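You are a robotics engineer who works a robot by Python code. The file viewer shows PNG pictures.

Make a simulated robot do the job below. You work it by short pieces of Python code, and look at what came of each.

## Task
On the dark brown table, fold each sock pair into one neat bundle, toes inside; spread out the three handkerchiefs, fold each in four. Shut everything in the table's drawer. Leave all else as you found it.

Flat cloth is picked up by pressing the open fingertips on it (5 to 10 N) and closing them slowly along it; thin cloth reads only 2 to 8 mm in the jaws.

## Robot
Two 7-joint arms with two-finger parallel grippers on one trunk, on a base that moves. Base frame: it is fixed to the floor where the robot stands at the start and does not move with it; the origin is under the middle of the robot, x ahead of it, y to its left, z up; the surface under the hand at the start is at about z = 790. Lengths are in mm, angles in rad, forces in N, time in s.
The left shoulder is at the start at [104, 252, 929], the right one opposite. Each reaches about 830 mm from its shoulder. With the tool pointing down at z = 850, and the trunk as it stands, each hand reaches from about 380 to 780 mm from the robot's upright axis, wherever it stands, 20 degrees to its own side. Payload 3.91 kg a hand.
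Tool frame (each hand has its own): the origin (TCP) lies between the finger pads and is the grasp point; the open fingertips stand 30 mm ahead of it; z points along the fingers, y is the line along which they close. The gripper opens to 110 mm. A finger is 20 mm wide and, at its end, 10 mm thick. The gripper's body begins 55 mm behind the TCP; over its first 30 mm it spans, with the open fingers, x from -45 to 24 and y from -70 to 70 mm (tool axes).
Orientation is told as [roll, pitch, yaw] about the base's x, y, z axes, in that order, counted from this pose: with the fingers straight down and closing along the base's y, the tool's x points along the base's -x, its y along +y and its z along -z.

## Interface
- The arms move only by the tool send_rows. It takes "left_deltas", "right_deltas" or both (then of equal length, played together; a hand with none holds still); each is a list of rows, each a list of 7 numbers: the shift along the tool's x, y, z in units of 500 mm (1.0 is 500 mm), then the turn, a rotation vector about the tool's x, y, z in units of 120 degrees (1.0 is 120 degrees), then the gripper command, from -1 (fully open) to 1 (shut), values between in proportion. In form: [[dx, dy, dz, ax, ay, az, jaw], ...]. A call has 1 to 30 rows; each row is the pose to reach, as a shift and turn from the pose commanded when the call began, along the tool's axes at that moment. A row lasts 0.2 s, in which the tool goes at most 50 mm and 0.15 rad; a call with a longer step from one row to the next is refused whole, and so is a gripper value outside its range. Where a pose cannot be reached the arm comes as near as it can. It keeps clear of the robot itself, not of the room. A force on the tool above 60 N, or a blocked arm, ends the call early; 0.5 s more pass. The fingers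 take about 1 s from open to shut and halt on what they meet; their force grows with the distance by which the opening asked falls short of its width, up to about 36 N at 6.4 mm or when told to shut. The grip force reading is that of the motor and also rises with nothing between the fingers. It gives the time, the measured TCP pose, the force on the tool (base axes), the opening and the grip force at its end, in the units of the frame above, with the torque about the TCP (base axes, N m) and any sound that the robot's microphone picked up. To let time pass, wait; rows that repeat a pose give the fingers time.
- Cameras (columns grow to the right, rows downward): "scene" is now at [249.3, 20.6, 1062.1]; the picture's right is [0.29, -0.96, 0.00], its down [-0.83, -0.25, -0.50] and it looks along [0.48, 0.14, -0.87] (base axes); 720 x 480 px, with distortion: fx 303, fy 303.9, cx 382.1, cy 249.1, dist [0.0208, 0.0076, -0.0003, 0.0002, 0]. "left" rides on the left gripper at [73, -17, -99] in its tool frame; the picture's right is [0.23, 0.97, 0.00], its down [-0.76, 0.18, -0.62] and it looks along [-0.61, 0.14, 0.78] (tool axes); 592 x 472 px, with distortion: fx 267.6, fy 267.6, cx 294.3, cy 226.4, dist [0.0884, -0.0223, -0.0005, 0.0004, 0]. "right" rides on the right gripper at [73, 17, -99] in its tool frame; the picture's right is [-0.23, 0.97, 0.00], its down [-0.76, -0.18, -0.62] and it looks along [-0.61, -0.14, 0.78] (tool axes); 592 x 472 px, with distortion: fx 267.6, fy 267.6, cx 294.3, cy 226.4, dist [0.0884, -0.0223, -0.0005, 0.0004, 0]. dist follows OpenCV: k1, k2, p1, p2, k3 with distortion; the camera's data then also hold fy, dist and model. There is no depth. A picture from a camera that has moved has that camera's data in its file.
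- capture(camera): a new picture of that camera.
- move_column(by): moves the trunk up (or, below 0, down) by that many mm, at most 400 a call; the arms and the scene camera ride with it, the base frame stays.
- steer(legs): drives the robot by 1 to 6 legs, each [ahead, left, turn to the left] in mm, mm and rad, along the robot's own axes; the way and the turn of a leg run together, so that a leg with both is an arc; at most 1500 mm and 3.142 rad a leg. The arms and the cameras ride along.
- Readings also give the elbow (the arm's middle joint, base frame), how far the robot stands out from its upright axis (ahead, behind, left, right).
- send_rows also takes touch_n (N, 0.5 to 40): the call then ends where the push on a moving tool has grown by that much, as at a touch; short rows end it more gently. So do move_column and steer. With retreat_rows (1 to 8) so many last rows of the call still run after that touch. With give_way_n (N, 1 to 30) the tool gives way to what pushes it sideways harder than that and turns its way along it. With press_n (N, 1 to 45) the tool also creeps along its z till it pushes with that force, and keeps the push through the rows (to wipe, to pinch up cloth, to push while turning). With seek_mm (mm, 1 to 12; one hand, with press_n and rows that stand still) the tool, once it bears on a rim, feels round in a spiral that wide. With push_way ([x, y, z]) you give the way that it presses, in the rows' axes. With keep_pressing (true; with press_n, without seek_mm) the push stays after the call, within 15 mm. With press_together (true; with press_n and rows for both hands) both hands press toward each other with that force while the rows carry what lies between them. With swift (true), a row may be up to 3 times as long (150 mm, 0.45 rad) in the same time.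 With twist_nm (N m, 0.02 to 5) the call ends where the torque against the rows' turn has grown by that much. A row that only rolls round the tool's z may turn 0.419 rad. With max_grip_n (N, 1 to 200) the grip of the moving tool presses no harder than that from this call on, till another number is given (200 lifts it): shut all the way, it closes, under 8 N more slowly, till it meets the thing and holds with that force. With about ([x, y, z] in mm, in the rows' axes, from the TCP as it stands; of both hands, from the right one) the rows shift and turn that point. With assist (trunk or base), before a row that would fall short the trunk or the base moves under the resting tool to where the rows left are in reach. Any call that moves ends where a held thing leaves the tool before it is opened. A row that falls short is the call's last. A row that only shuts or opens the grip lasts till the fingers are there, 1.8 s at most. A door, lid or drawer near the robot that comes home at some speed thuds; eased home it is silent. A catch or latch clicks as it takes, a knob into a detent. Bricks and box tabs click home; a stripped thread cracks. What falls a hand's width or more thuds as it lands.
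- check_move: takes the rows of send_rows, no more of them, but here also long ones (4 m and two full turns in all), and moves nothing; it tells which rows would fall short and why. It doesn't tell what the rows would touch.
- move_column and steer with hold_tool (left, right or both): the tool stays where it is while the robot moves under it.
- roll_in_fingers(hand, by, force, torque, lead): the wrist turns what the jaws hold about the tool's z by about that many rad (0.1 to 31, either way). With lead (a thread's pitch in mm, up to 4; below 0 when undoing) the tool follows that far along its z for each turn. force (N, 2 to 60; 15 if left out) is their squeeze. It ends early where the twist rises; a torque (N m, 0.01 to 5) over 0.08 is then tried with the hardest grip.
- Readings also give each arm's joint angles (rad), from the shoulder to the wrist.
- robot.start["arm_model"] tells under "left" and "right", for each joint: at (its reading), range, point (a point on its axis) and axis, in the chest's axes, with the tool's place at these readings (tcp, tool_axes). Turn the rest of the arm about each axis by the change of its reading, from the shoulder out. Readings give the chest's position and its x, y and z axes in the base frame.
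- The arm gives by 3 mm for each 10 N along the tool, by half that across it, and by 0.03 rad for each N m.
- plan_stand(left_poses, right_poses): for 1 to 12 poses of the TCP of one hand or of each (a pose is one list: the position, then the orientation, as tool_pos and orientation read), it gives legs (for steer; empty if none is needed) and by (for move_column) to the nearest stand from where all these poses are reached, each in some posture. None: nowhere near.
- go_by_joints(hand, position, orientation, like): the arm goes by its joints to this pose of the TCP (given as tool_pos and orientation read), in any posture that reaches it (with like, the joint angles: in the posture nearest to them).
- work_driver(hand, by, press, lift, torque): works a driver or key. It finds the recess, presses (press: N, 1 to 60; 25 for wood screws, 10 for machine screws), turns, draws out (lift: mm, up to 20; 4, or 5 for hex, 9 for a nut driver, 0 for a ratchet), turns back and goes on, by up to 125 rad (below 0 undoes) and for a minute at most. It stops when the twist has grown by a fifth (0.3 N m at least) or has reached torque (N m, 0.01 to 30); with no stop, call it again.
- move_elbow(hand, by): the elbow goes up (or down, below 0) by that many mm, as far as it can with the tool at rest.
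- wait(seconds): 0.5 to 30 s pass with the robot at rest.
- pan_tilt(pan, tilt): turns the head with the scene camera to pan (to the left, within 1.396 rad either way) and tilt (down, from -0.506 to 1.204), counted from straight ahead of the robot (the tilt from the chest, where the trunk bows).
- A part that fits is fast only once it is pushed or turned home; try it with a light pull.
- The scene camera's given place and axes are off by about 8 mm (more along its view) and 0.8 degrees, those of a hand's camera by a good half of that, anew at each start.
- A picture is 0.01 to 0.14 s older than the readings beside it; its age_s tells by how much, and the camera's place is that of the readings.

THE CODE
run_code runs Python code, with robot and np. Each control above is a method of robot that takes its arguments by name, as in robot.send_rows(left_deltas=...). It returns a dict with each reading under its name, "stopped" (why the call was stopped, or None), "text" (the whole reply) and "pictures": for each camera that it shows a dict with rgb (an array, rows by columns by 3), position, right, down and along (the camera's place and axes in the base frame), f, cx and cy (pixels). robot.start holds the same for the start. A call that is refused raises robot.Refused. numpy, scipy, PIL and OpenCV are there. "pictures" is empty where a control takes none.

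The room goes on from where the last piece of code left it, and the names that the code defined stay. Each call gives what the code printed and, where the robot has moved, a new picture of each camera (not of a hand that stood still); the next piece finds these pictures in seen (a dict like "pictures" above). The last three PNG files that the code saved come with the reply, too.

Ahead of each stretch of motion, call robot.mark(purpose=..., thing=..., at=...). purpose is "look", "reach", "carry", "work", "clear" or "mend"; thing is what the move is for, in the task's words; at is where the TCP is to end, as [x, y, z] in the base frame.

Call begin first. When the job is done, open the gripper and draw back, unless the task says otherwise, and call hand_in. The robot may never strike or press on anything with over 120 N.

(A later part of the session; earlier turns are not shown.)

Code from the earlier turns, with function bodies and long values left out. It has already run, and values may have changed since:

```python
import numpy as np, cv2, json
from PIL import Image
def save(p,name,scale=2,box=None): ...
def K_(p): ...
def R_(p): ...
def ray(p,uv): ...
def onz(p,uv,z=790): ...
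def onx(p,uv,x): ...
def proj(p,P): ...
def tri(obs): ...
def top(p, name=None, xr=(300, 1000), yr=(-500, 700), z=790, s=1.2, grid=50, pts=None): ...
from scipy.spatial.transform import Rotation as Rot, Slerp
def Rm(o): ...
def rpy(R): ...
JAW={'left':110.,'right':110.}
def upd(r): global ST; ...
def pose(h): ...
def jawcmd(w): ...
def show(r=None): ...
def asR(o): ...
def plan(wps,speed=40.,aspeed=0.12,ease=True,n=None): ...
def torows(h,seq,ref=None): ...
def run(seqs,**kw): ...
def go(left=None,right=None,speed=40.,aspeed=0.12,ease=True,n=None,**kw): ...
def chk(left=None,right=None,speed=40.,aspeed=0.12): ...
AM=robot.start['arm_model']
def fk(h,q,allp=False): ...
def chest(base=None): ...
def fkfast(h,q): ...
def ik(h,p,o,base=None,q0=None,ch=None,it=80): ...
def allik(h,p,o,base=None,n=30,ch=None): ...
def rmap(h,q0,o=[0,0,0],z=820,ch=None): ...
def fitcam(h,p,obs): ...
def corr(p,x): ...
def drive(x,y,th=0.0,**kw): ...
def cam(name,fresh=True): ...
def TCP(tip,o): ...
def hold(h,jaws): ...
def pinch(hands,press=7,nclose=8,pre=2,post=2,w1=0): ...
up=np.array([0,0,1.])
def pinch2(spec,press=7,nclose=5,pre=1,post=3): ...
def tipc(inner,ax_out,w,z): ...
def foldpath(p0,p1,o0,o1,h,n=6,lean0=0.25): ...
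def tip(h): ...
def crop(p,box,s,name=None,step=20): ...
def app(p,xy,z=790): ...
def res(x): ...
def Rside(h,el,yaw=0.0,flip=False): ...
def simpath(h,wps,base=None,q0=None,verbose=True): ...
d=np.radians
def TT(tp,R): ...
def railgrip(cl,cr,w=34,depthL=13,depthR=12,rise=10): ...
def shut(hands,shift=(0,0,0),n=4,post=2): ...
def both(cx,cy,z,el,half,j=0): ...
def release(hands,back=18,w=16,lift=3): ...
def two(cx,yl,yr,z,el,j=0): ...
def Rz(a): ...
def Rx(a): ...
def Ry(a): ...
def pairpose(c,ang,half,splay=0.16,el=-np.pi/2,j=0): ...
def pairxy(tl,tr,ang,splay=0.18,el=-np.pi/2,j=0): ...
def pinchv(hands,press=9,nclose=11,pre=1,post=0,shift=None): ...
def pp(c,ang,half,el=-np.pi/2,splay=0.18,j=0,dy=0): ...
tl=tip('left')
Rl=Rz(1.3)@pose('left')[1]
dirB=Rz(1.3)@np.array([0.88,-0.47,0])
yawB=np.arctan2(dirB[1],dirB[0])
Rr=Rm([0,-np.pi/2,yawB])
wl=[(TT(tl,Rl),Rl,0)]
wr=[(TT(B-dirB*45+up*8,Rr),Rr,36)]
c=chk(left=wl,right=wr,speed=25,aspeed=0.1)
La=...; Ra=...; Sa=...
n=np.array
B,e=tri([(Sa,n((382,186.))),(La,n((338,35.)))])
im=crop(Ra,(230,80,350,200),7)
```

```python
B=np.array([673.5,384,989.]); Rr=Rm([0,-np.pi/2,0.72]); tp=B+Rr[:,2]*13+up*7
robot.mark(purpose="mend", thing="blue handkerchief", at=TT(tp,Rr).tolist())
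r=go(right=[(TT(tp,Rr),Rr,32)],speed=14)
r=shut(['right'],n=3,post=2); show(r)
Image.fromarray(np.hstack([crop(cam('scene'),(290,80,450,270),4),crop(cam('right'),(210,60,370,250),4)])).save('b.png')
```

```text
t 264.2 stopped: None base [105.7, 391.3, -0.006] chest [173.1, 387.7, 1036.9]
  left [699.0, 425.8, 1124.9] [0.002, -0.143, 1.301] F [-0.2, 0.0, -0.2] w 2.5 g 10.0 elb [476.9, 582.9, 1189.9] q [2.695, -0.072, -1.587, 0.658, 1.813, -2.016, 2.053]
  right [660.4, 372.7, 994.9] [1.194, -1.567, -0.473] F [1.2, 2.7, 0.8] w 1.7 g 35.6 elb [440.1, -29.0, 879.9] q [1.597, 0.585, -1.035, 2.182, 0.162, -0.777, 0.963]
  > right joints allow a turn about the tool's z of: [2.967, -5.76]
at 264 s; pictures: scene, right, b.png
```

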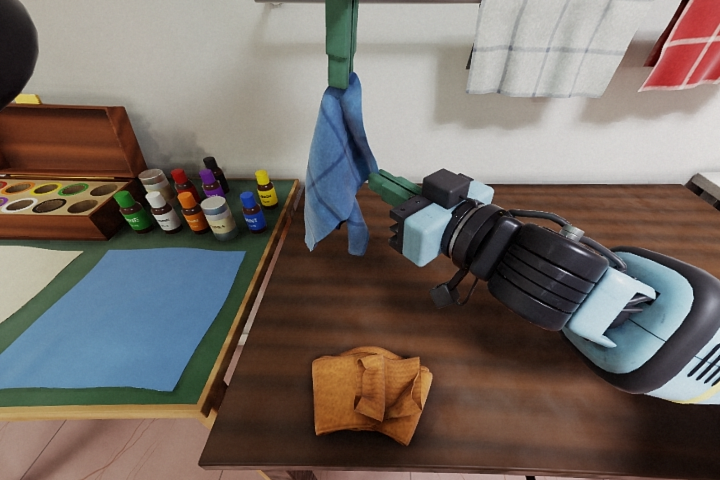

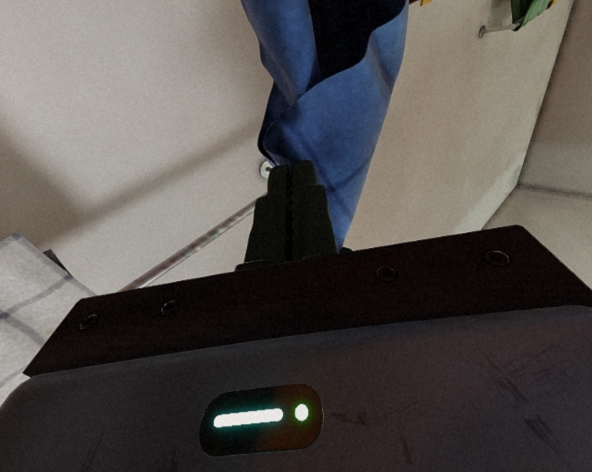

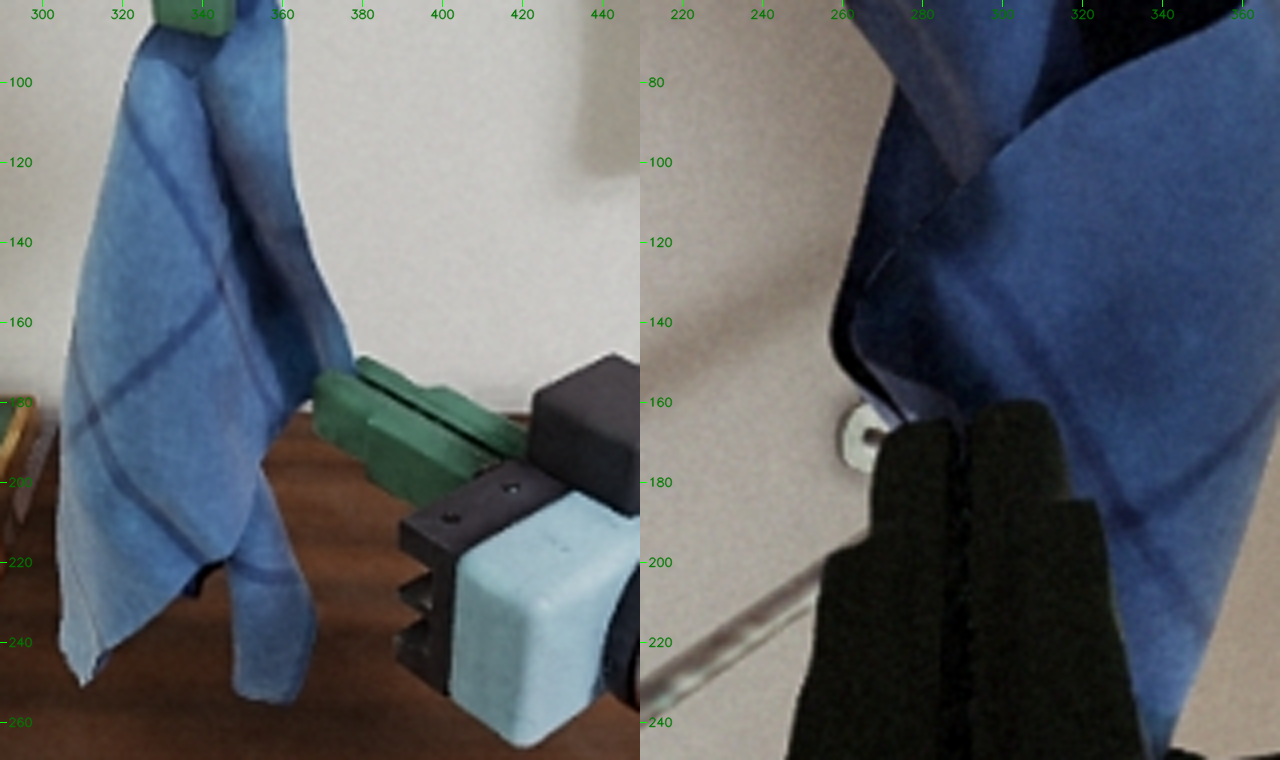

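```python
robot.mark(purpose="mend", thing="blue handkerchief", at=[680,360,1210])
r=upd(robot.move_elbow(hand='right',by=130)); show(r)
p,R=pose('left')
r=run({'left':[(p,R,14),(p,R,28),(p+[0,3,10],R,30),(p+[-2,20,25],R,30)]})
Rr=Rside('right',d(-15),yaw=0.5); Rl=Rm([0,-1.25,-0.8])
wl=[([690,540,1140],Rm([0,-0.3,0.6]),32),([650,600,1060],Rm([0,-0.8,-0.2]),34),(TT([630,520,985],Rl),Rl,36)]
wr=[(TT([690,370,1040],Rot.from_matrix(Rr).as_matrix()@Rz(-0.9)),Rr@Rz(-0.9),0),(TT([700,365,1130],Rr),Rr@Rz(-0.4),0),(TT([700,365,1205],Rr),Rr,0)]
print(Rot.from_matrix(pose('right')[1].T@wr[0][1]).as_rotvec(),Rot.from_matrix(pose('right')[1].T@Rr).as_rotvec())
c=chk(left=wl,right=wr,speed=30)
simpath('left',[w[:2] for w in wl]);
```

```text
t 265.8 stopped: None base [105.7, 391.3, -0.006] chest [173.1, 387.6, 1037.2]
  left [699.1, 425.8, 1124.8] [0.002, -0.143, 1.301] F [0.0, -0.1, -0.2] w 2.5 g 10.2 elb [477.0, 583.9, 1191.1] q [2.693, -0.072, -1.587, 0.66, 1.813, -2.016, 2.053]
  right [660.8, 373.1, 995.2] [2.259, -1.567, -1.538] F [1.3, 2.6, 0.6] w 1.7 g 35.9 elb [462.0, -54.9, 1013.0] q [2.129, 0.689, -1.63, 2.18, -0.131, -0.768, 1.651]
[-0.22  0.38 -2.41] [-0.03  0.37 -1.52]
40 rows: every row is in reach
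   left [ 690.  540. 1140.] err 0.0 dq 0.11 q [ 2.85  0.35 -1.74  1.24  1.84 -1.81  1.44] elb [ 447.  725. 1224.] wr [ 644.  508. 1322.]
   left [ 650.  600. 1060.] err 0.0 dq 0.12 q [ 2.78  0.97 -1.73  2.12  1.37 -1.24  1.04] elb [ 371.  895. 1144.] wr [ 516.  627. 1192.]
   left [610. 540. 994.] err 0.0 dq 0.11 q [ 2.44  1.21 -1.77  2.37  0.82 -0.46  0.92] elb [ 335.  940. 1059.] wr [ 485.  670. 1054.]
at 268 s; pictures: scene, right, left
```

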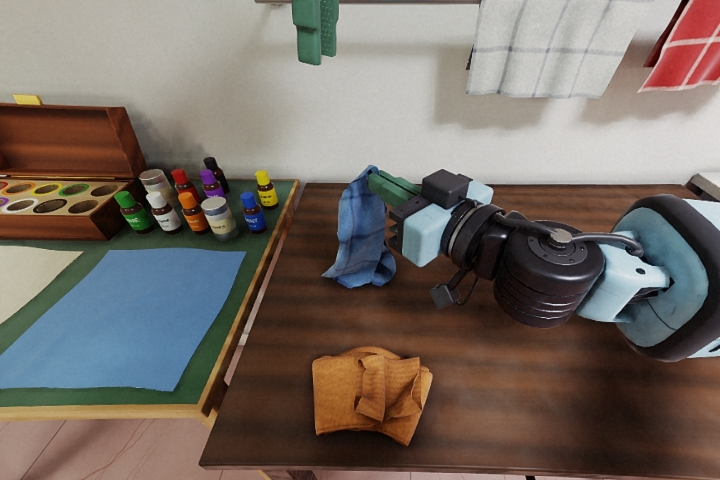

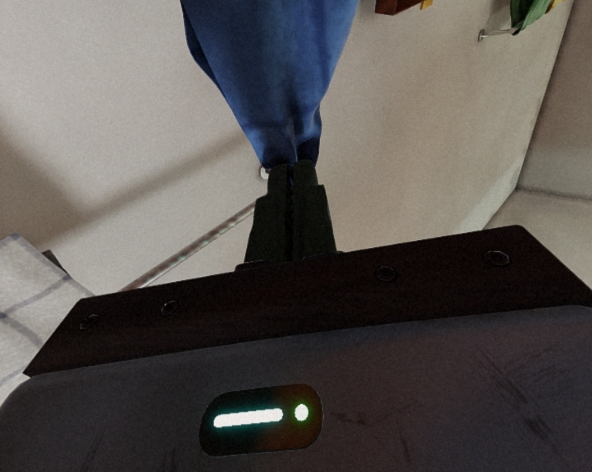

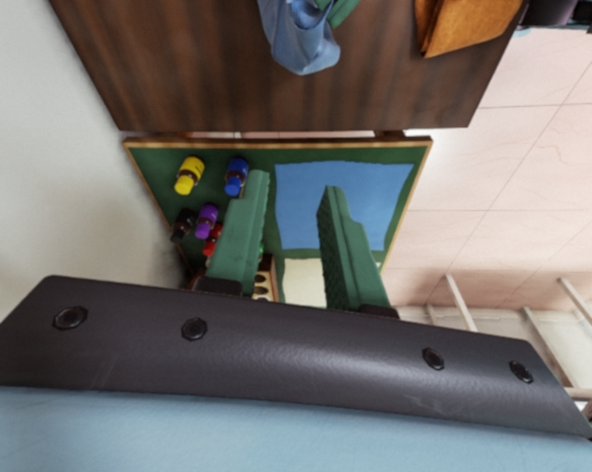

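```python
sl=Slerp([0,1],Rot.from_matrix([pose('right')[1],Rr]))
wr=[(TT([688,375,1050],sl(.3).as_matrix()),sl(.3).as_matrix(),0),(TT([696,368,1135],sl(.7).as_matrix()),sl(.7).as_matrix(),0),(TT([700,365,1205],Rr),Rr,0)]
wl=[([690,540,1135],Rm([0,-0.35,0.6]),32),([665,580,1060],Rm([0,-0.8,-0.1]),34),(TT([650,500,985],Rl),Rl,36)]
c=chk(left=wl,right=wr,speed=30,aspeed=0.135)
if 'every row' in c['text']:
    robot.mark(purpose="mend", thing="blue handkerchief", at=wr[-1][0].tolist())
    r=go(left=wl,right=wr,speed=30,aspeed=0.135); show(r)
    Sa,La,Ra=cam('scene'),cam('left'),cam('right')
    crop(Sa,(300,0,480,280),4,'a.png')
```

```text
21 rows: every row is in reach
t 272.4 stopped: None base [105.7, 391.3, -0.006] chest [173.2, 387.5, 1037.7]
  left [630.4, 520.2, 993.7] [0.009, -1.244, -0.806] F [0.0, -0.2, 0.1] w 34.4 g 0.0 elb [365.0, 924.0, 1041.0] q [2.253, 1.117, -1.564, 2.309, 0.838, -0.538, 0.873]
  right [674.5, 350.9, 1212.4] [-1.311, -0.002, 2.075] F [1.6, 1.9, 0.4] w 1.7 g 36.1 elb [429.8, -26.0, 1191.0] q [2.759, 0.59, -1.527, 1.901, 1.052, -0.962, -0.417]
  > left joints allow a turn about the tool's z of: [4.712, -3.491]
  > right joints allow a turn about the tool's z of: [4.363, -2.618]
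at 274 s; pictures: scene, right, left, a.png
```

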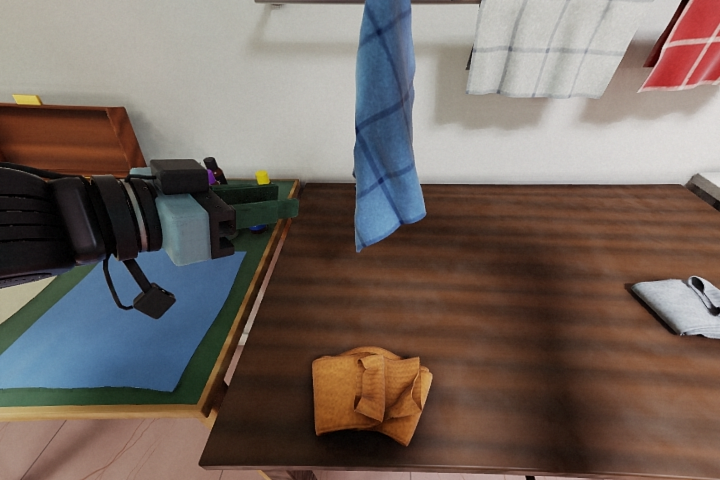

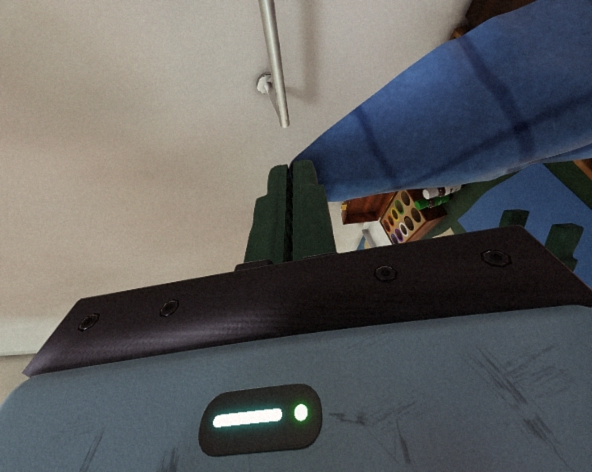

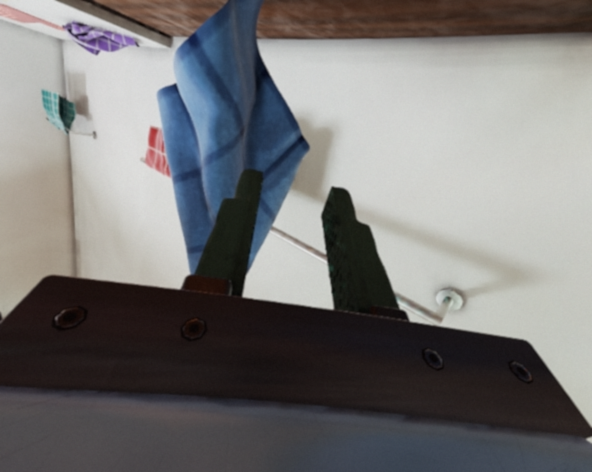

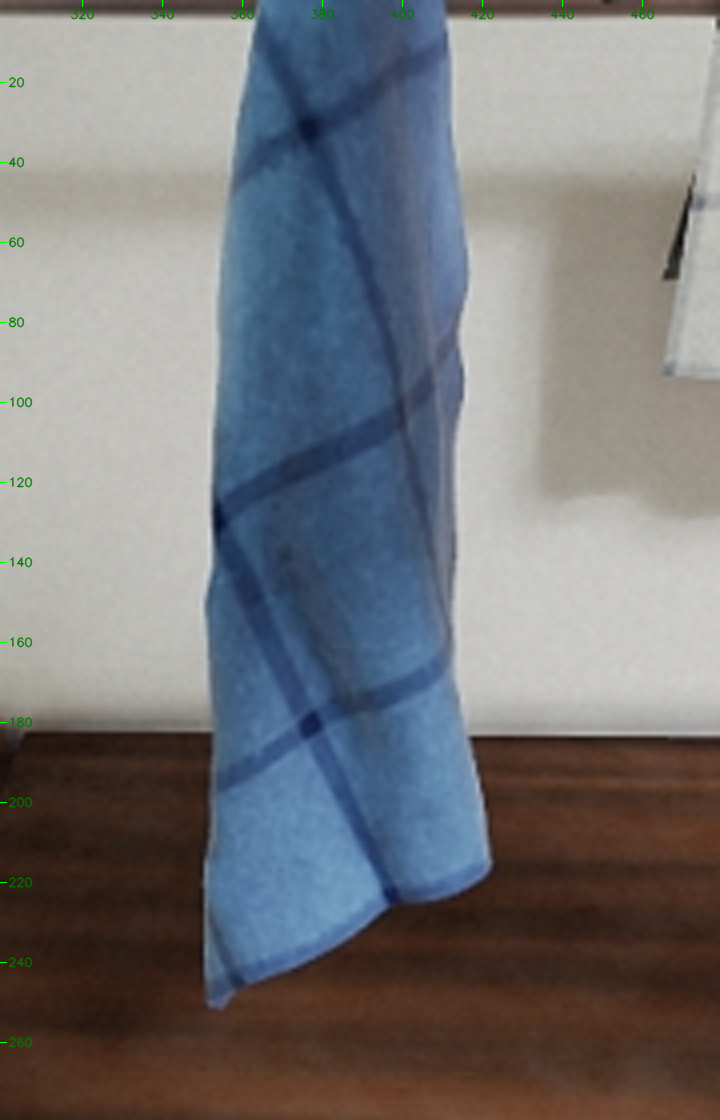

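```python
im=crop(La,(130,0,340,290),4); im=np.clip((im/255.)**0.7*255,0,255).astype(np.uint8); Image.fromarray(im).save('a.png')
print(La['position'])
tr=tip('right')
for uv in ((310,149),(158,92),(245,175),(256,40)):
    dd=ray(La,uv)[0]; print(uv,[ ((La['position']+dd*t).round(),round(np.linalg.norm(La['position']+dd*t-tr))) for t in (220,260,300)])
```

```text
[542.   587.28 954.34]
(310, 149) [(array([716., 453., 964.]), 257), (array([748., 429., 966.]), 252), (array([780., 405., 968.]), 253)]
(158, 92) [(array([631., 386., 951.]), 264), (array([648., 350., 950.]), 261), (array([664., 313., 949.]), 263)]
(245, 175) [(array([682., 422., 994.]), 219), (array([ 708.,  392., 1001.]), 206), (array([ 733.,  362., 1008.]), 199)]
(256, 40) [(array([677., 421., 906.]), 305), (array([702., 390., 897.]), 309), (array([726., 360., 888.]), 318)]
at 274 s; pictures: a.png
```

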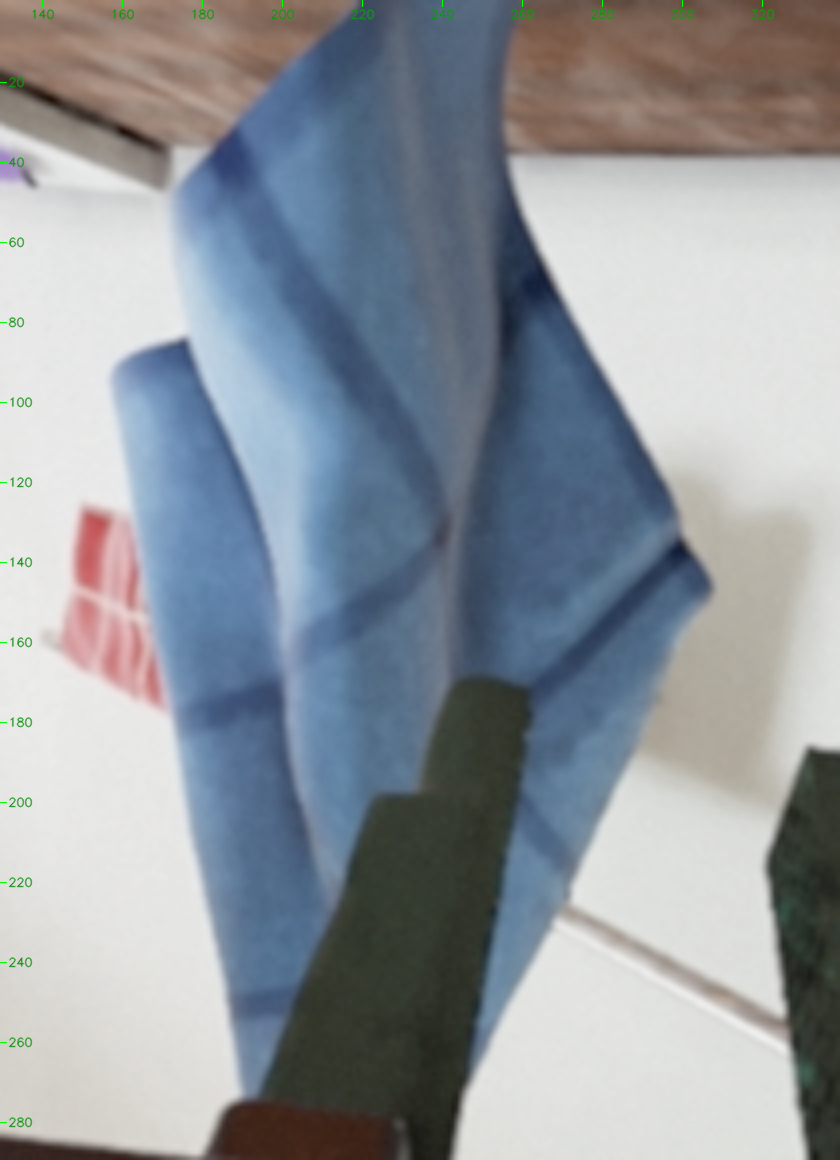

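```python
Rr=Rside('right',d(-15),yaw=1.85); Rl=Rm([0,-1.35,-1.4])
wr=[(TT([640,350,1205],Rr),Rr,0)]; wl=[(TT([630,490,985],Rl),Rl,36)]
c=chk(left=wl,right=wr,speed=30,aspeed=0.11)
if 'every row' in c['text']:
    robot.mark(purpose="mend", thing="blue handkerchief", at=wl[-1][0].tolist())
    r=go(left=wl,right=wr,speed=30,aspeed=0.11); show(r)
    Sa,La,Ra=cam('scene'),cam('left'),cam('right')
    def br(im,g=0.7): return np.clip((im/255.)**g*255,0,255).astype(np.uint8)
    Image.fromarray(np.hstack([crop(Sa,(330,20,490,300),3),br(crop(La,(180,0,420,280),3))])).save('a.png')
```

```text
15 rows: every row is in reach
t 277.7 stopped: None base [105.7, 391.3, -0.006] chest [173.3, 387.5, 1037.1]
  left [625.4, 519.4, 992.0] [0.014, -1.352, -1.416] F [-0.1, -0.3, 0.1] w 34.4 g 0.0 elb [374.9, 917.1, 996.0] q [1.958, 1.073, -1.286, 1.958, 2.503, -0.628, -1.016]
  right [648.6, 321.7, 1212.8] [-1.314, -0.004, -2.866] F [-0.5, 1.9, -0.3] w 1.7 g 36.0 elb [495.1, 11.9, 1071.0] q [2.255, 0.442, -0.895, 1.199, 2.457, -1.426, -2.361]
  > left joints allow a turn about the tool's z of: [2.269, -4.189]
  > right joints allow a turn about the tool's z of: [5.585, -0.698]
at 279 s; pictures: scene, right, left, a.png
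```

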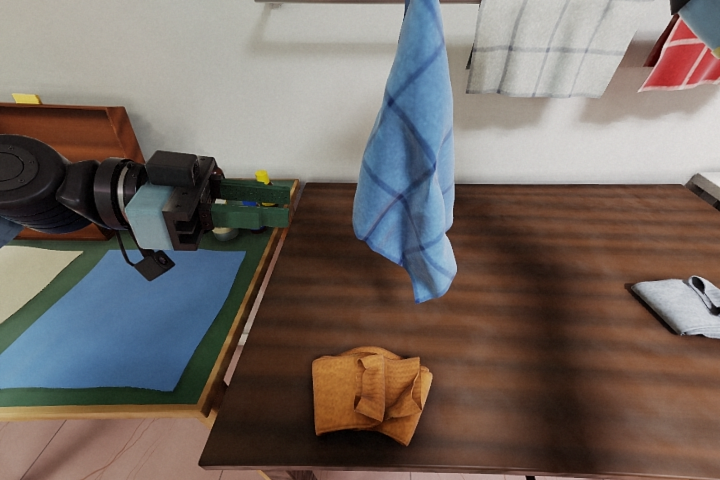

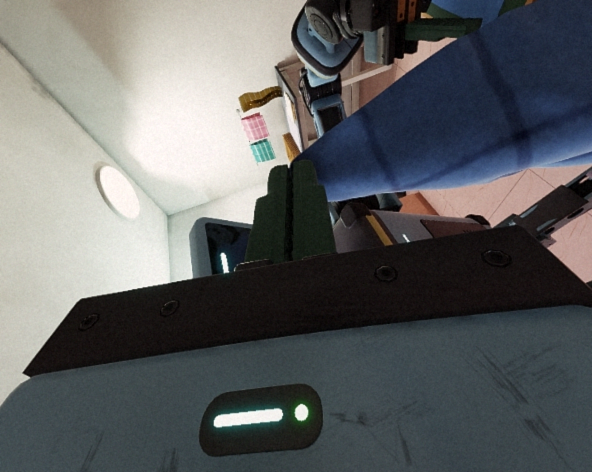

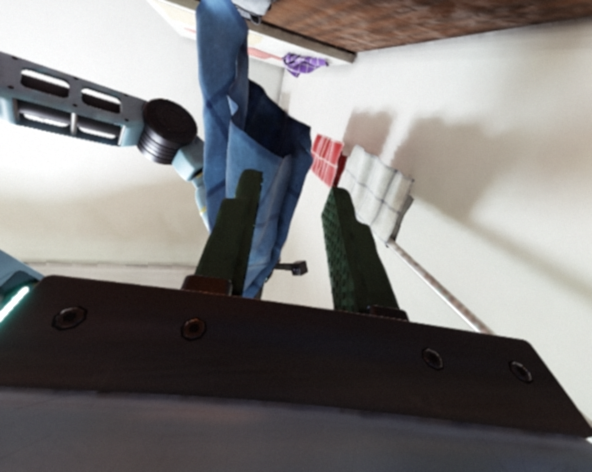

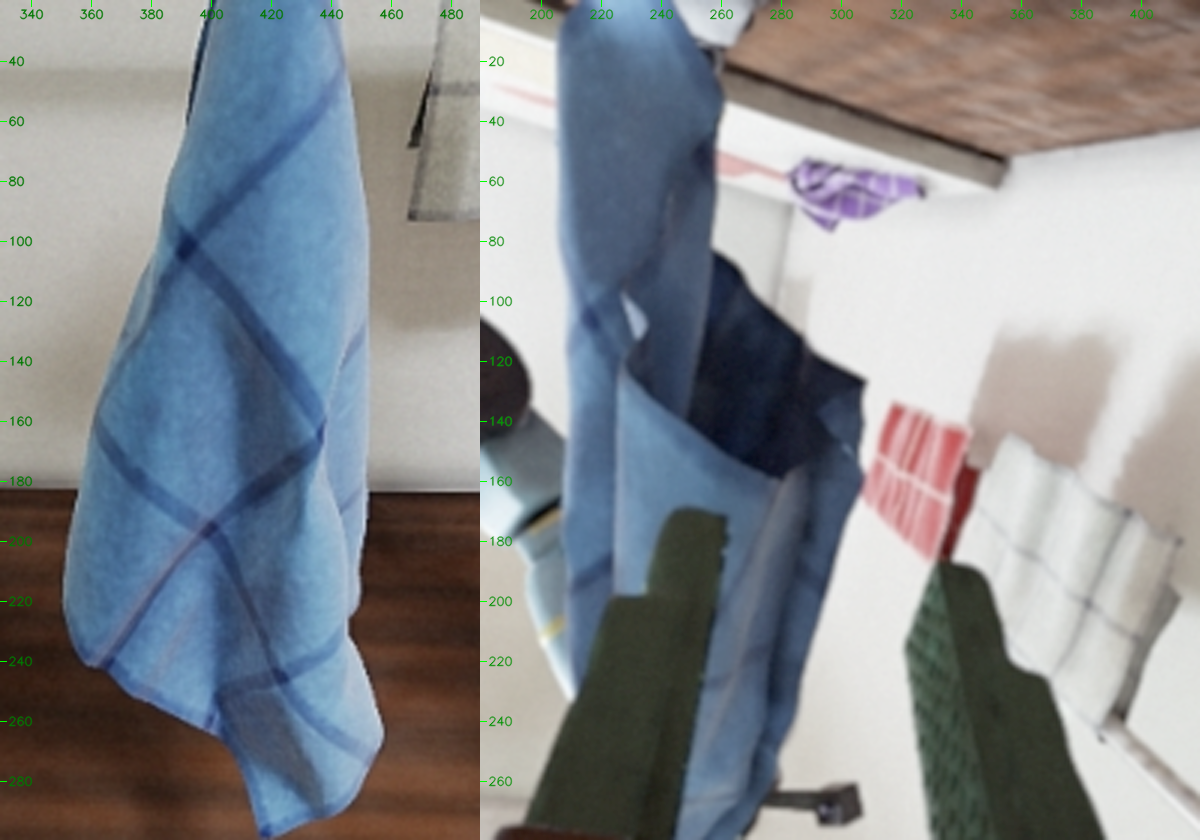

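```python
Image.fromarray(br(crop(La,(200,70,340,260),6),0.55)).save('a.png')
tr=tip('right'); print(tr,La['position'])
for uv in ((280,159),(226,120),(308,127),(306,158)):
    dd=ray(La,uv)[0]; print(uv,[ ((La['position']+dd*t).round(),round(np.linalg.norm(La['position']+dd*t-tr)),proj(Sa,La['position']+dd*t).round()) for t in (210,240,270,300)])
```

```text
[ 640.67  349.61 1205.18] [590.91 619.74 941.01]
(280, 159) [(array([635., 419., 984.]), 231, array([351., 207.])), (array([641., 390., 991.]), 218, array([376., 199.])), (array([647., 362., 997.]), 209, array([400., 192.])), (array([ 653.,  333., 1003.]), 203, array([424., 184.]))]
(226, 120) [(array([593., 411., 966.]), 251, array([357., 242.])), (array([594., 382., 970.]), 242, array([383., 239.])), (array([594., 352., 974.]), 236, array([410., 236.])), (array([594., 322., 977.]), 234, array([438., 233.]))]
(308, 127) [(array([650., 419., 958.]), 257, array([353., 217.])), (array([659., 390., 961.]), 248, array([376., 211.])), (array([667., 362., 963.]), 244, array([398., 206.])), (array([676., 333., 966.]), 242, array([419., 200.]))]
(306, 158) [(array([653., 423., 980.]), 238, array([349., 201.])), (array([662., 395., 985.]), 226, array([372., 194.])), (array([671., 367., 991.]), 217, array([395., 186.])), (array([680., 339., 996.]), 213, array([417., 178.]))]
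at 279 s; pictures: a.png
```

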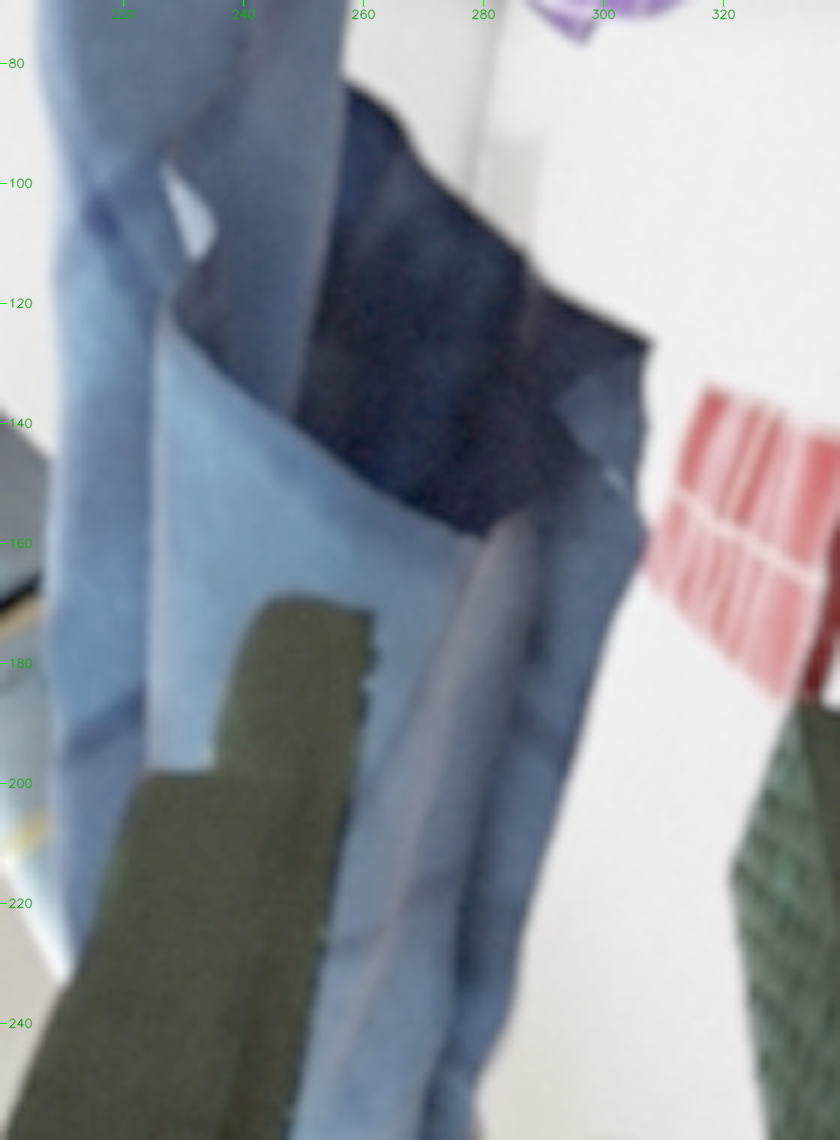

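```python
La1=La
Rl=Rm([0,-1.35,-2.05]); wl=[(TT([715,455,990],Rl),Rl,36)]
c=chk(left=wl,speed=30,aspeed=0.11); simpath('left',[w[:2] for w in wl])
if 'every row' in c['text']:
    robot.mark(purpose="mend", thing="blue handkerchief", at=wl[-1][0].tolist())
    r=go(left=wl,speed=30,aspeed=0.11); show(r)
    La=cam('left'); Image.fromarray(br(crop(La,(170,0,410,290),4),0.6)).save('a.png')
```

```text
7 rows: every row is in reach
   left [728. 481. 997.] err 0.1 dq 0.29 q [ 2.09  0.33 -1.25  0.69  2.66 -1.74 -1.48] elb [ 516.  719. 1008.] wr [ 814.  646. 1038.]
t 285.3 stopped: None base [105.7, 391.4, -0.006] chest [173.2, 387.7, 1037.5]
  left [728.1, 481.3, 996.9] [0.007, -1.354, -2.06] F [0.3, -0.1, 0.3] w 34.4 g 0.1 elb [516.1, 712.9, 994.1] q [2.023, 0.305, -1.042, 0.691, 2.487, -1.777, -1.422]
  right [648.4, 322.2, 1212.7] [-1.312, -0.004, -2.866] F [-0.5, 1.4, -0.4] w 1.7 g 36.0 elb [495.1, 11.9, 1071.0] q [2.255, 0.443, -0.897, 1.201, 2.456, -1.422, -2.36]
  > left joints allow a turn about the tool's z of: [1.571, -4.538]
at 286 s; pictures: scene, left, a.png
```

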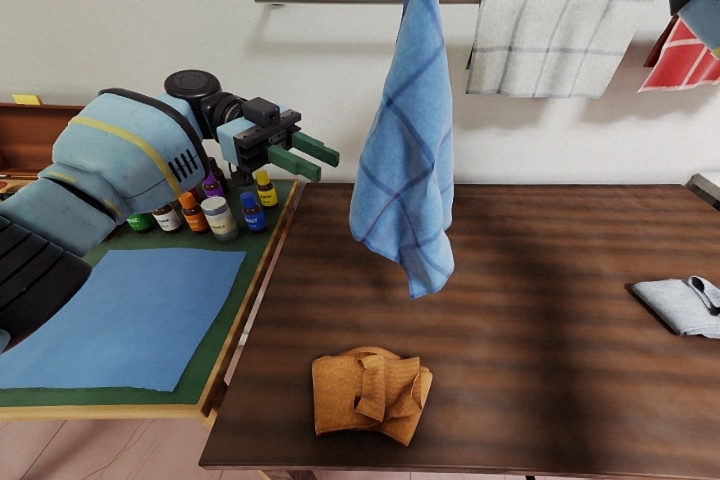

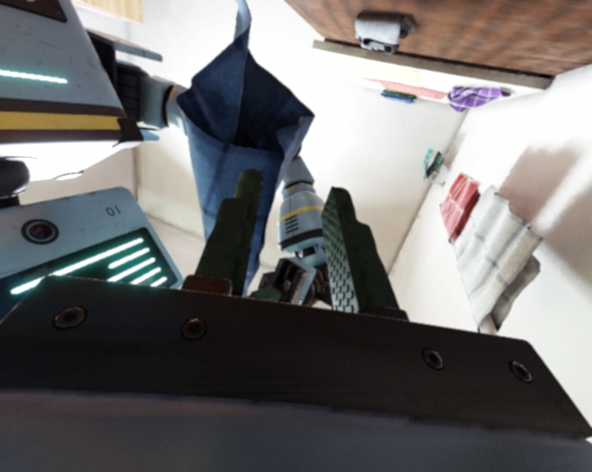

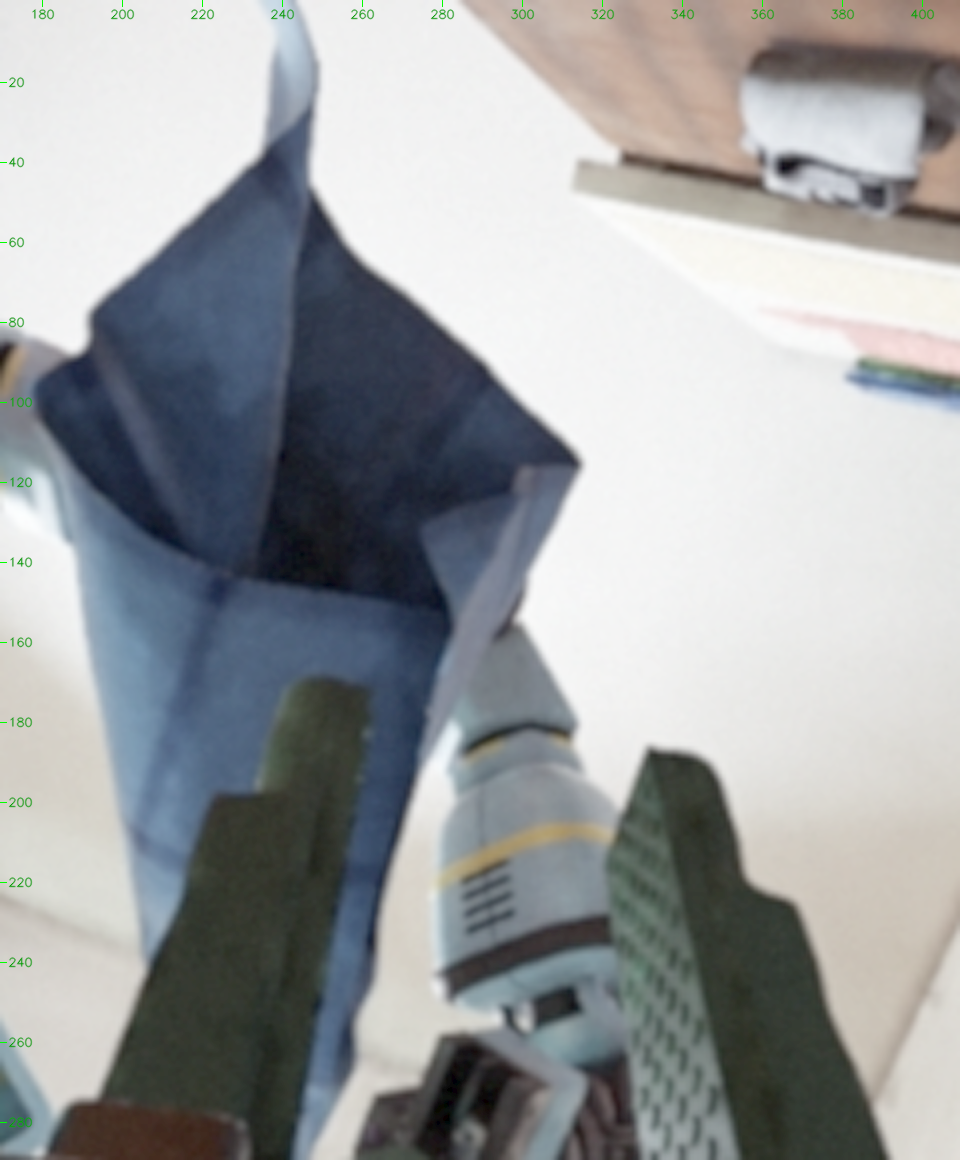

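```python
tr=tip('right')
for k,a,b in (('Q',(292,137),(275,130)),('turnR',(308,127),(315,115)),('P',(290,152),(281,152)),('line',(280,159),(225,143)),('turnL',(226,120),(178,98)),('k',(303,152),(297,123)),('k2',(306,158),(301,117))):
    X,e=tri([(La1,n(a,float)),(La,n(b,float))]); print(k,X.round(),e,round(np.linalg.norm(X-tr)))
print(La['position'])
for uv in ((281,152),(275,130),(225,143),(315,115)):
    dd=ray(La,uv)[0]; print(uv,[ ((La['position']+dd*t).round(),round(np.linalg.norm(La['position']+dd*t-tr)),proj(La1,La['position']+dd*t).round()) for t in (190,215,240,265)])
```

```text
Q [652. 369. 974.] [array([-0. ,  0.1]), array([ 0. , -0.1])] 232
turnR [674. 342. 961.] [array([ 1.2, -4.6]), array([-1.7,  5.2])] 247
P [656. 358. 991.] [array([-0.2,  1.4]), array([ 0.4, -1.5])] 215
line [636. 412. 987.] [array([-0.1,  0.9]), array([ 0.2, -1. ])] 227
turnL [593. 414. 967.] [array([-0.1,  0.9]), array([ 0.1, -0.8])] 251
k [668. 367. 975.] [array([  3.5, -11.3]), array([-4.9, 12.9])] 232
k2 [671. 373. 974.] [array([  6. , -16.2]), array([-8.3, 19. ])] 234
[761.16 582.3  946.  ]
(281, 152) [(array([682., 413., 981.]), 237, array([336., 162.])), (array([672., 391., 985.]), 226, array([315., 159.])), (array([661., 369., 990.]), 217, array([297., 156.])), (array([651., 346., 994.]), 211, array([282., 153.]))]
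(275, 130) [(array([675., 414., 968.]), 248, array([333., 145.])), (array([664., 392., 971.]), 239, array([311., 141.])), (array([653., 370., 974.]), 232, array([292., 137.])), (array([641., 348., 977.]), 228, array([276., 134.]))]
(225, 143) [(array([651., 432., 982.]), 237, array([305., 165.])), (array([636., 412., 987.]), 227, array([280., 161.])), (array([622., 393., 992.]), 218, array([258., 157.])), (array([607., 373., 997.]), 212, array([238., 154.]))]
(315, 115) [(array([696., 404., 954.]), 263, array([358., 129.])), (array([688., 380., 955.]), 256, array([338., 124.])), (array([679., 357., 956.]), 252, array([320., 120.])), (array([671., 333., 957.]), 251, array([306., 117.]))]
at 286 s; pictures: none, as the robot has not moved
```

```python
Rr=pose('right')[1]; trn=tip('right')+up*70
Rl=Rm([0,-np.pi/2-d(38),-1.25]); P_=np.array([656,358,991+70.]); e_=np.array([0.34,-0.94,0])
tp=P_-e_*40-up*22
wl=[(TT([690,450,1000],Rm([0,-1.65,-1.65])),Rm([0,-1.65,-1.65]),32),(TT(tp,Rl),Rl,30)]; wr=[(TT(trn-up*30,Rr),Rr,0),(TT(trn,Rr),Rr,0)]
c=chk(left=wl,right=wr,speed=25,aspeed=0.11); simpath('left',[w[:2] for w in wl]);
```

```text
13 rows: every row is in reach
   left [692. 480. 998.] err 0.1 dq 0.21 q [ 1.66  0.64 -0.87  1.45  2.6  -1.04 -1.28] elb [448. 817. 906.] wr [707. 669. 983.]
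   left [ 635.  418. 1021.] err 0.0 dq 0.1 q [ 1.13  0.35 -0.56  1.9   2.64 -0.42 -1.71] elb [376. 736. 765.] wr [588. 560. 904.]
at 286 s; pictures: scene
```

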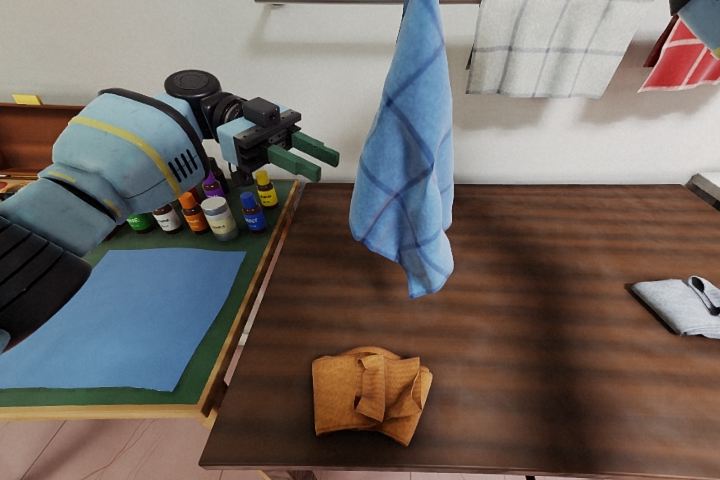

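```python
import inspect
S=cam('scene');La=cam('left');Ra=cam('right')
from PIL import Image
Image.fromarray(S['rgb']).resize((1440,960)).save('s.png')
Image.fromarray(La['rgb']).resize((1184,944)).save('l.png')
Image.fromarray(Ra['rgb']).resize((1184,944)).save('r.png')
```

```text
at 286 s; pictures: s.png, l.png, r.png
```

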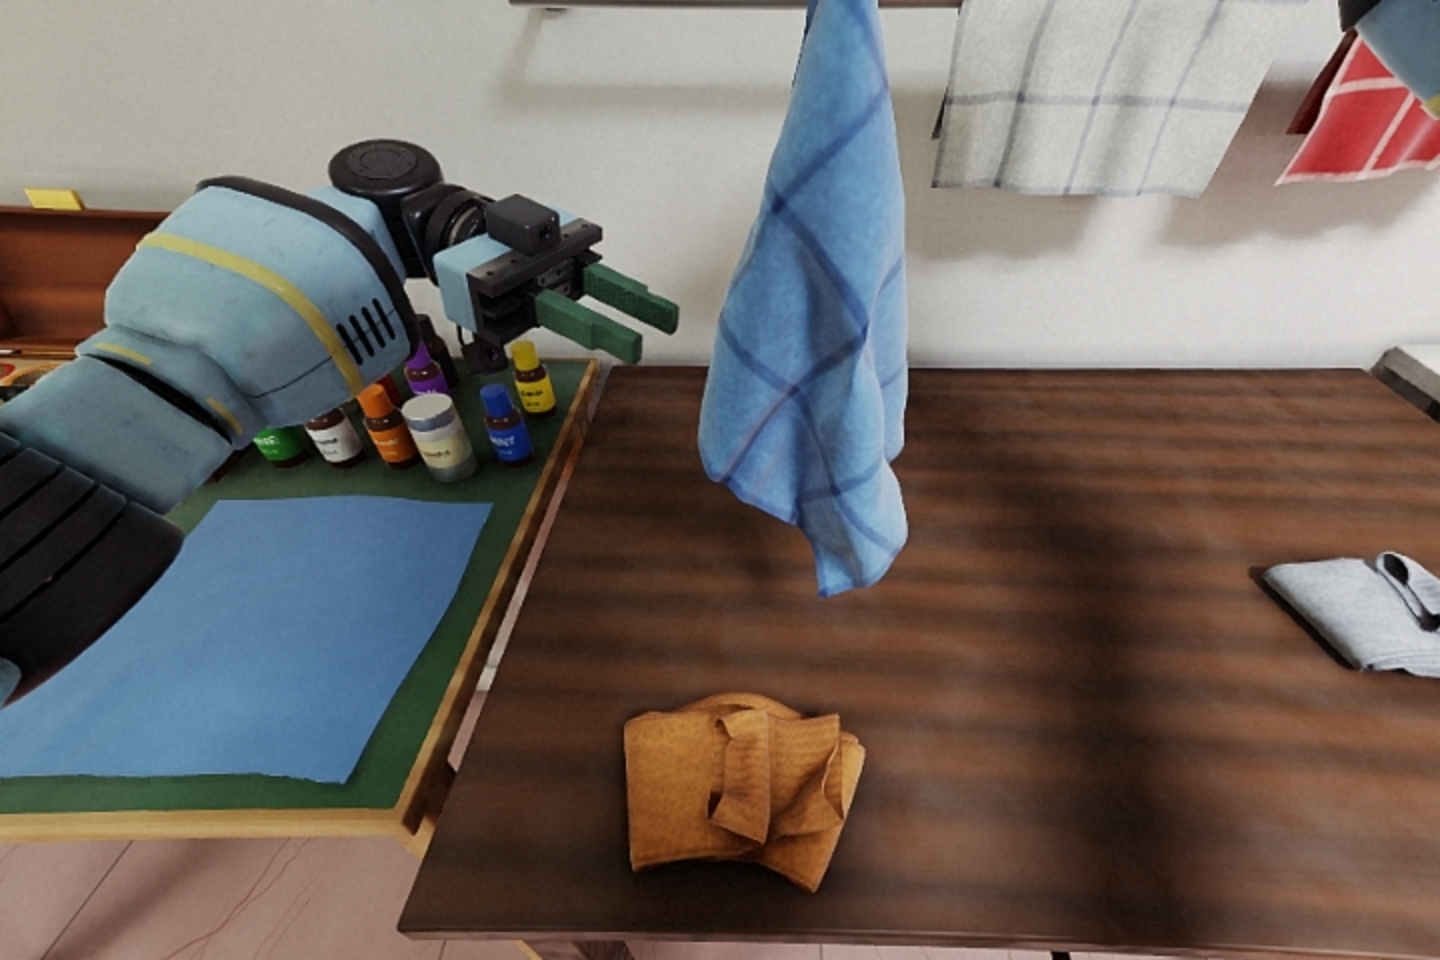

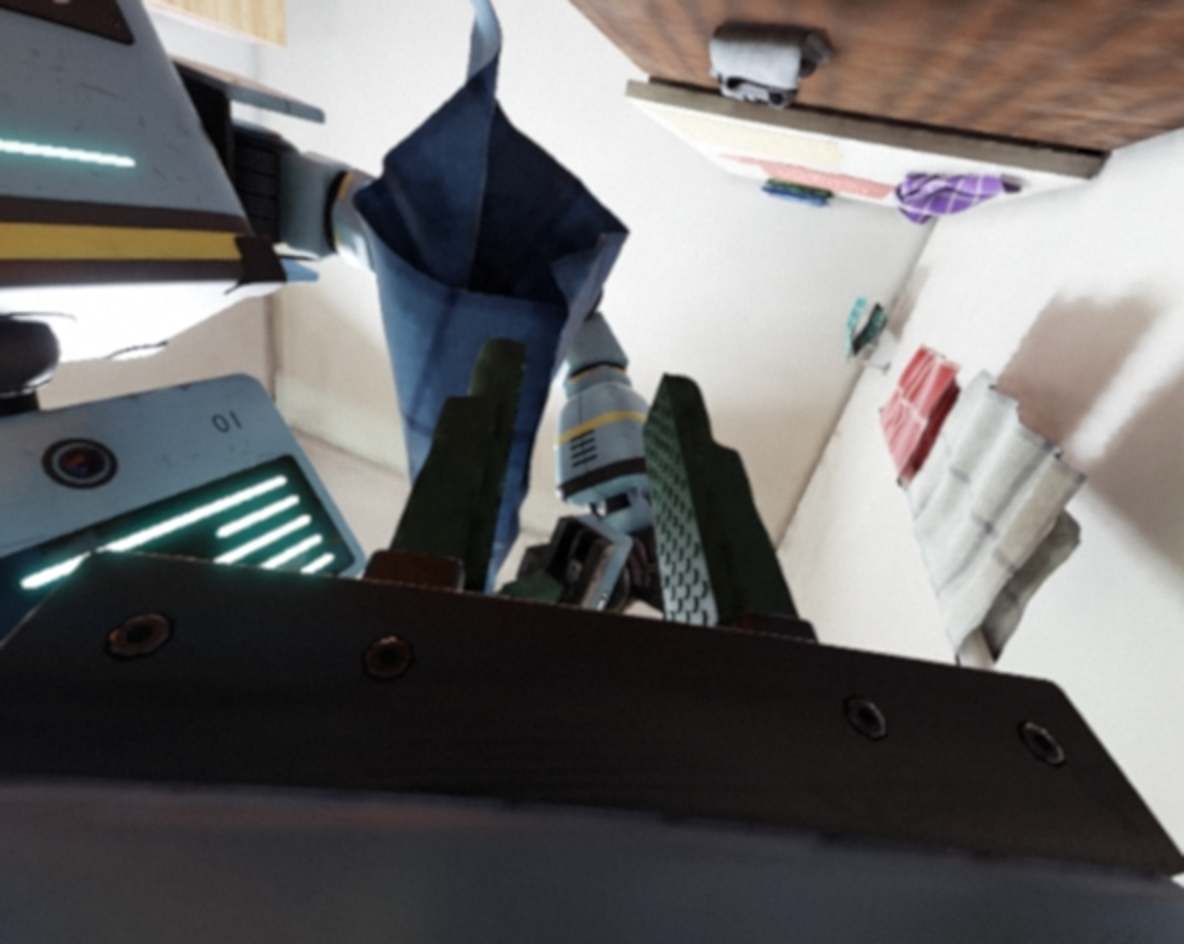

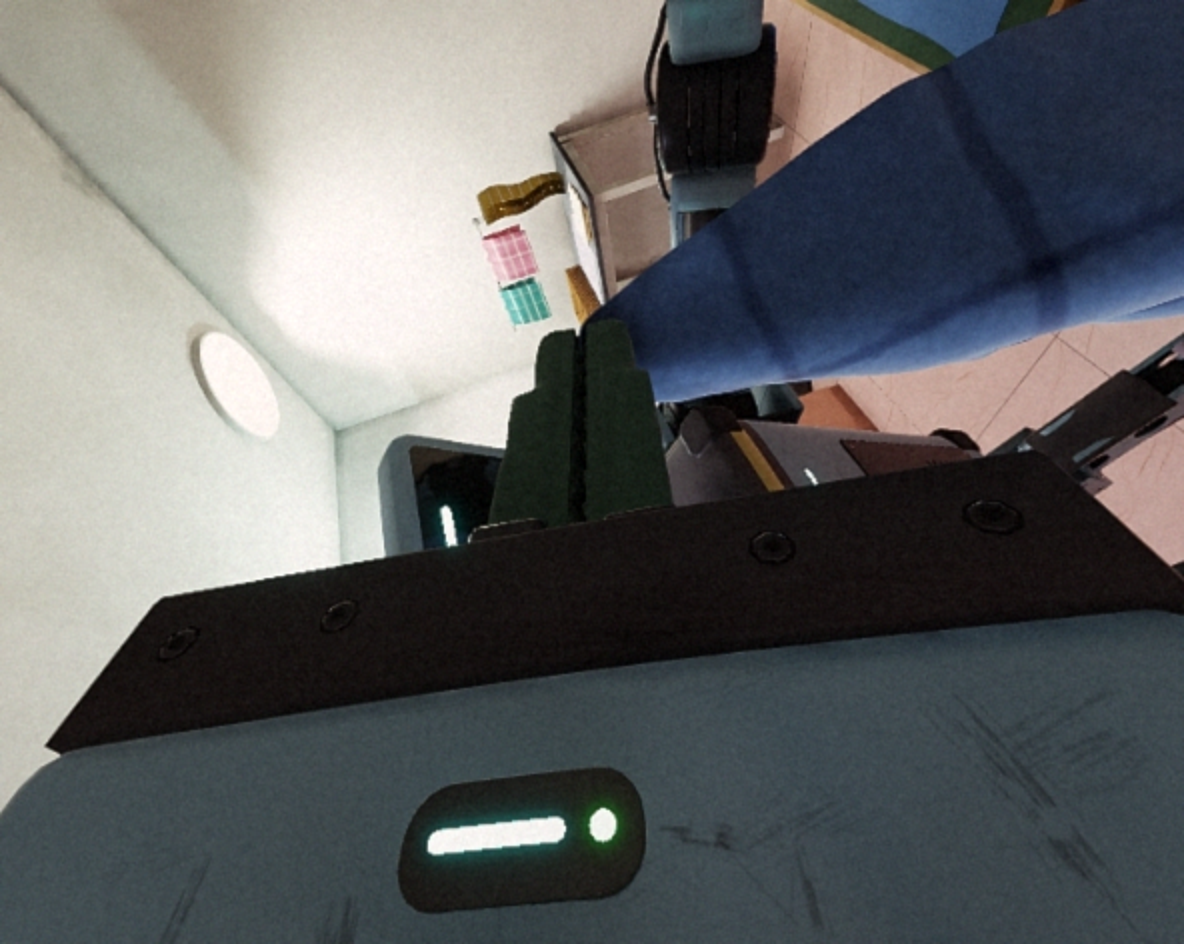

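```python
show()
print(AM['left']['range'],AM['right']['range'])
print(JAW)
```

```text
t 285.3 stopped: None base [105.7, 391.4, -0.006] chest [173.2, 387.7, 1037.5]
  left [728.1, 481.3, 996.9] [0.007, -1.354, -2.06] F [0.3, -0.1, 0.3] w 34.4 g 0.1 elb [516.1, 712.9, 994.1] q [2.023, 0.305, -1.042, 0.691, 2.487, -1.777, -1.422]
  right [648.4, 322.2, 1212.7] [-1.312, -0.004, -2.866] F [-0.5, 1.4, -0.4] w 1.7 g 36.0 elb [495.1, 11.9, 1071.0] q [2.255, 0.443, -0.897, 1.201, 2.456, -1.422, -2.36]
  > left joints allow a turn about the tool's z of: [1.571, -4.538]
[[-1.15192, 2.96706], [-0.40143, 2.56563], [-2.56563, 2.56563], [0.03491, 2.51327], [-2.86234, 2.86234], [-2.00713, 2.00713], [-3.00197, 3.00197]] [[-1.15192, 2.96706], [-0.40143, 2.56563], [-2.56563, 2.56563], [0.03491, 2.51327], [-2.86234, 2.86234], [-2.00713, 2.00713], [-3.00197, 3.00197]]
{'left': 36.0, 'right': 0.0}
at 286 s; pictures: none, as the robot has not moved
```

```python
ims=[cam('left') for _ in range(4)]
Lm=dict(ims[0]); Lm['rgb']=np.mean([i['rgb'].astype(float) for i in ims],0).astype(np.uint8)
def gam(im,g): return (255*(im/255.)**g).astype(np.uint8)
Lg=dict(Lm); Lg['rgb']=gam(Lm['rgb'],0.55)
im=crop(Lg,(160,0,350,200),5)
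for P in [(656,358,991),(593,414,967),(636,412,987),(652,369,974),(674,342,961)]:
    u=proj(Lm,P); cv2.circle(im,(int((u[0]-160+.5)*5),int((u[1]+.5)*5)),4,(255,0,0),-1)
Image.fromarray(im).save('l.png')
L1=dict(La1); L1['rgb']=gam(La1['rgb'],0.55)
im=cv2.resize(L1['rgb'],None,fx=2,fy=2,interpolation=cv2.INTER_CUBIC)
for P in [(656,358,991),(593,414,967),(636,412,987),(652,369,974),(674,342,961)]:
    u=proj(La1,P); cv2.circle(im,(int((u[0]+.5)*2),int((u[1]+.5)*2)),3,(255,0,0),-1)
Image.fromarray(im).save('l1.png')
print(Lm['position'],La1['position'],S['position'])
X,e=tri([(Lm,(238,2)),(S,(411,297))]);print(X,e)
```

```text
[761.06 582.39 946.  ] [590.91 619.74 941.01] [ 339.34  384.35 1191.91]
[581.8  343.88 888.01] [array([-4. , -5.3]), array([ 1.9, -2.8])]
at 286 s; pictures: l.png, l1.png
```

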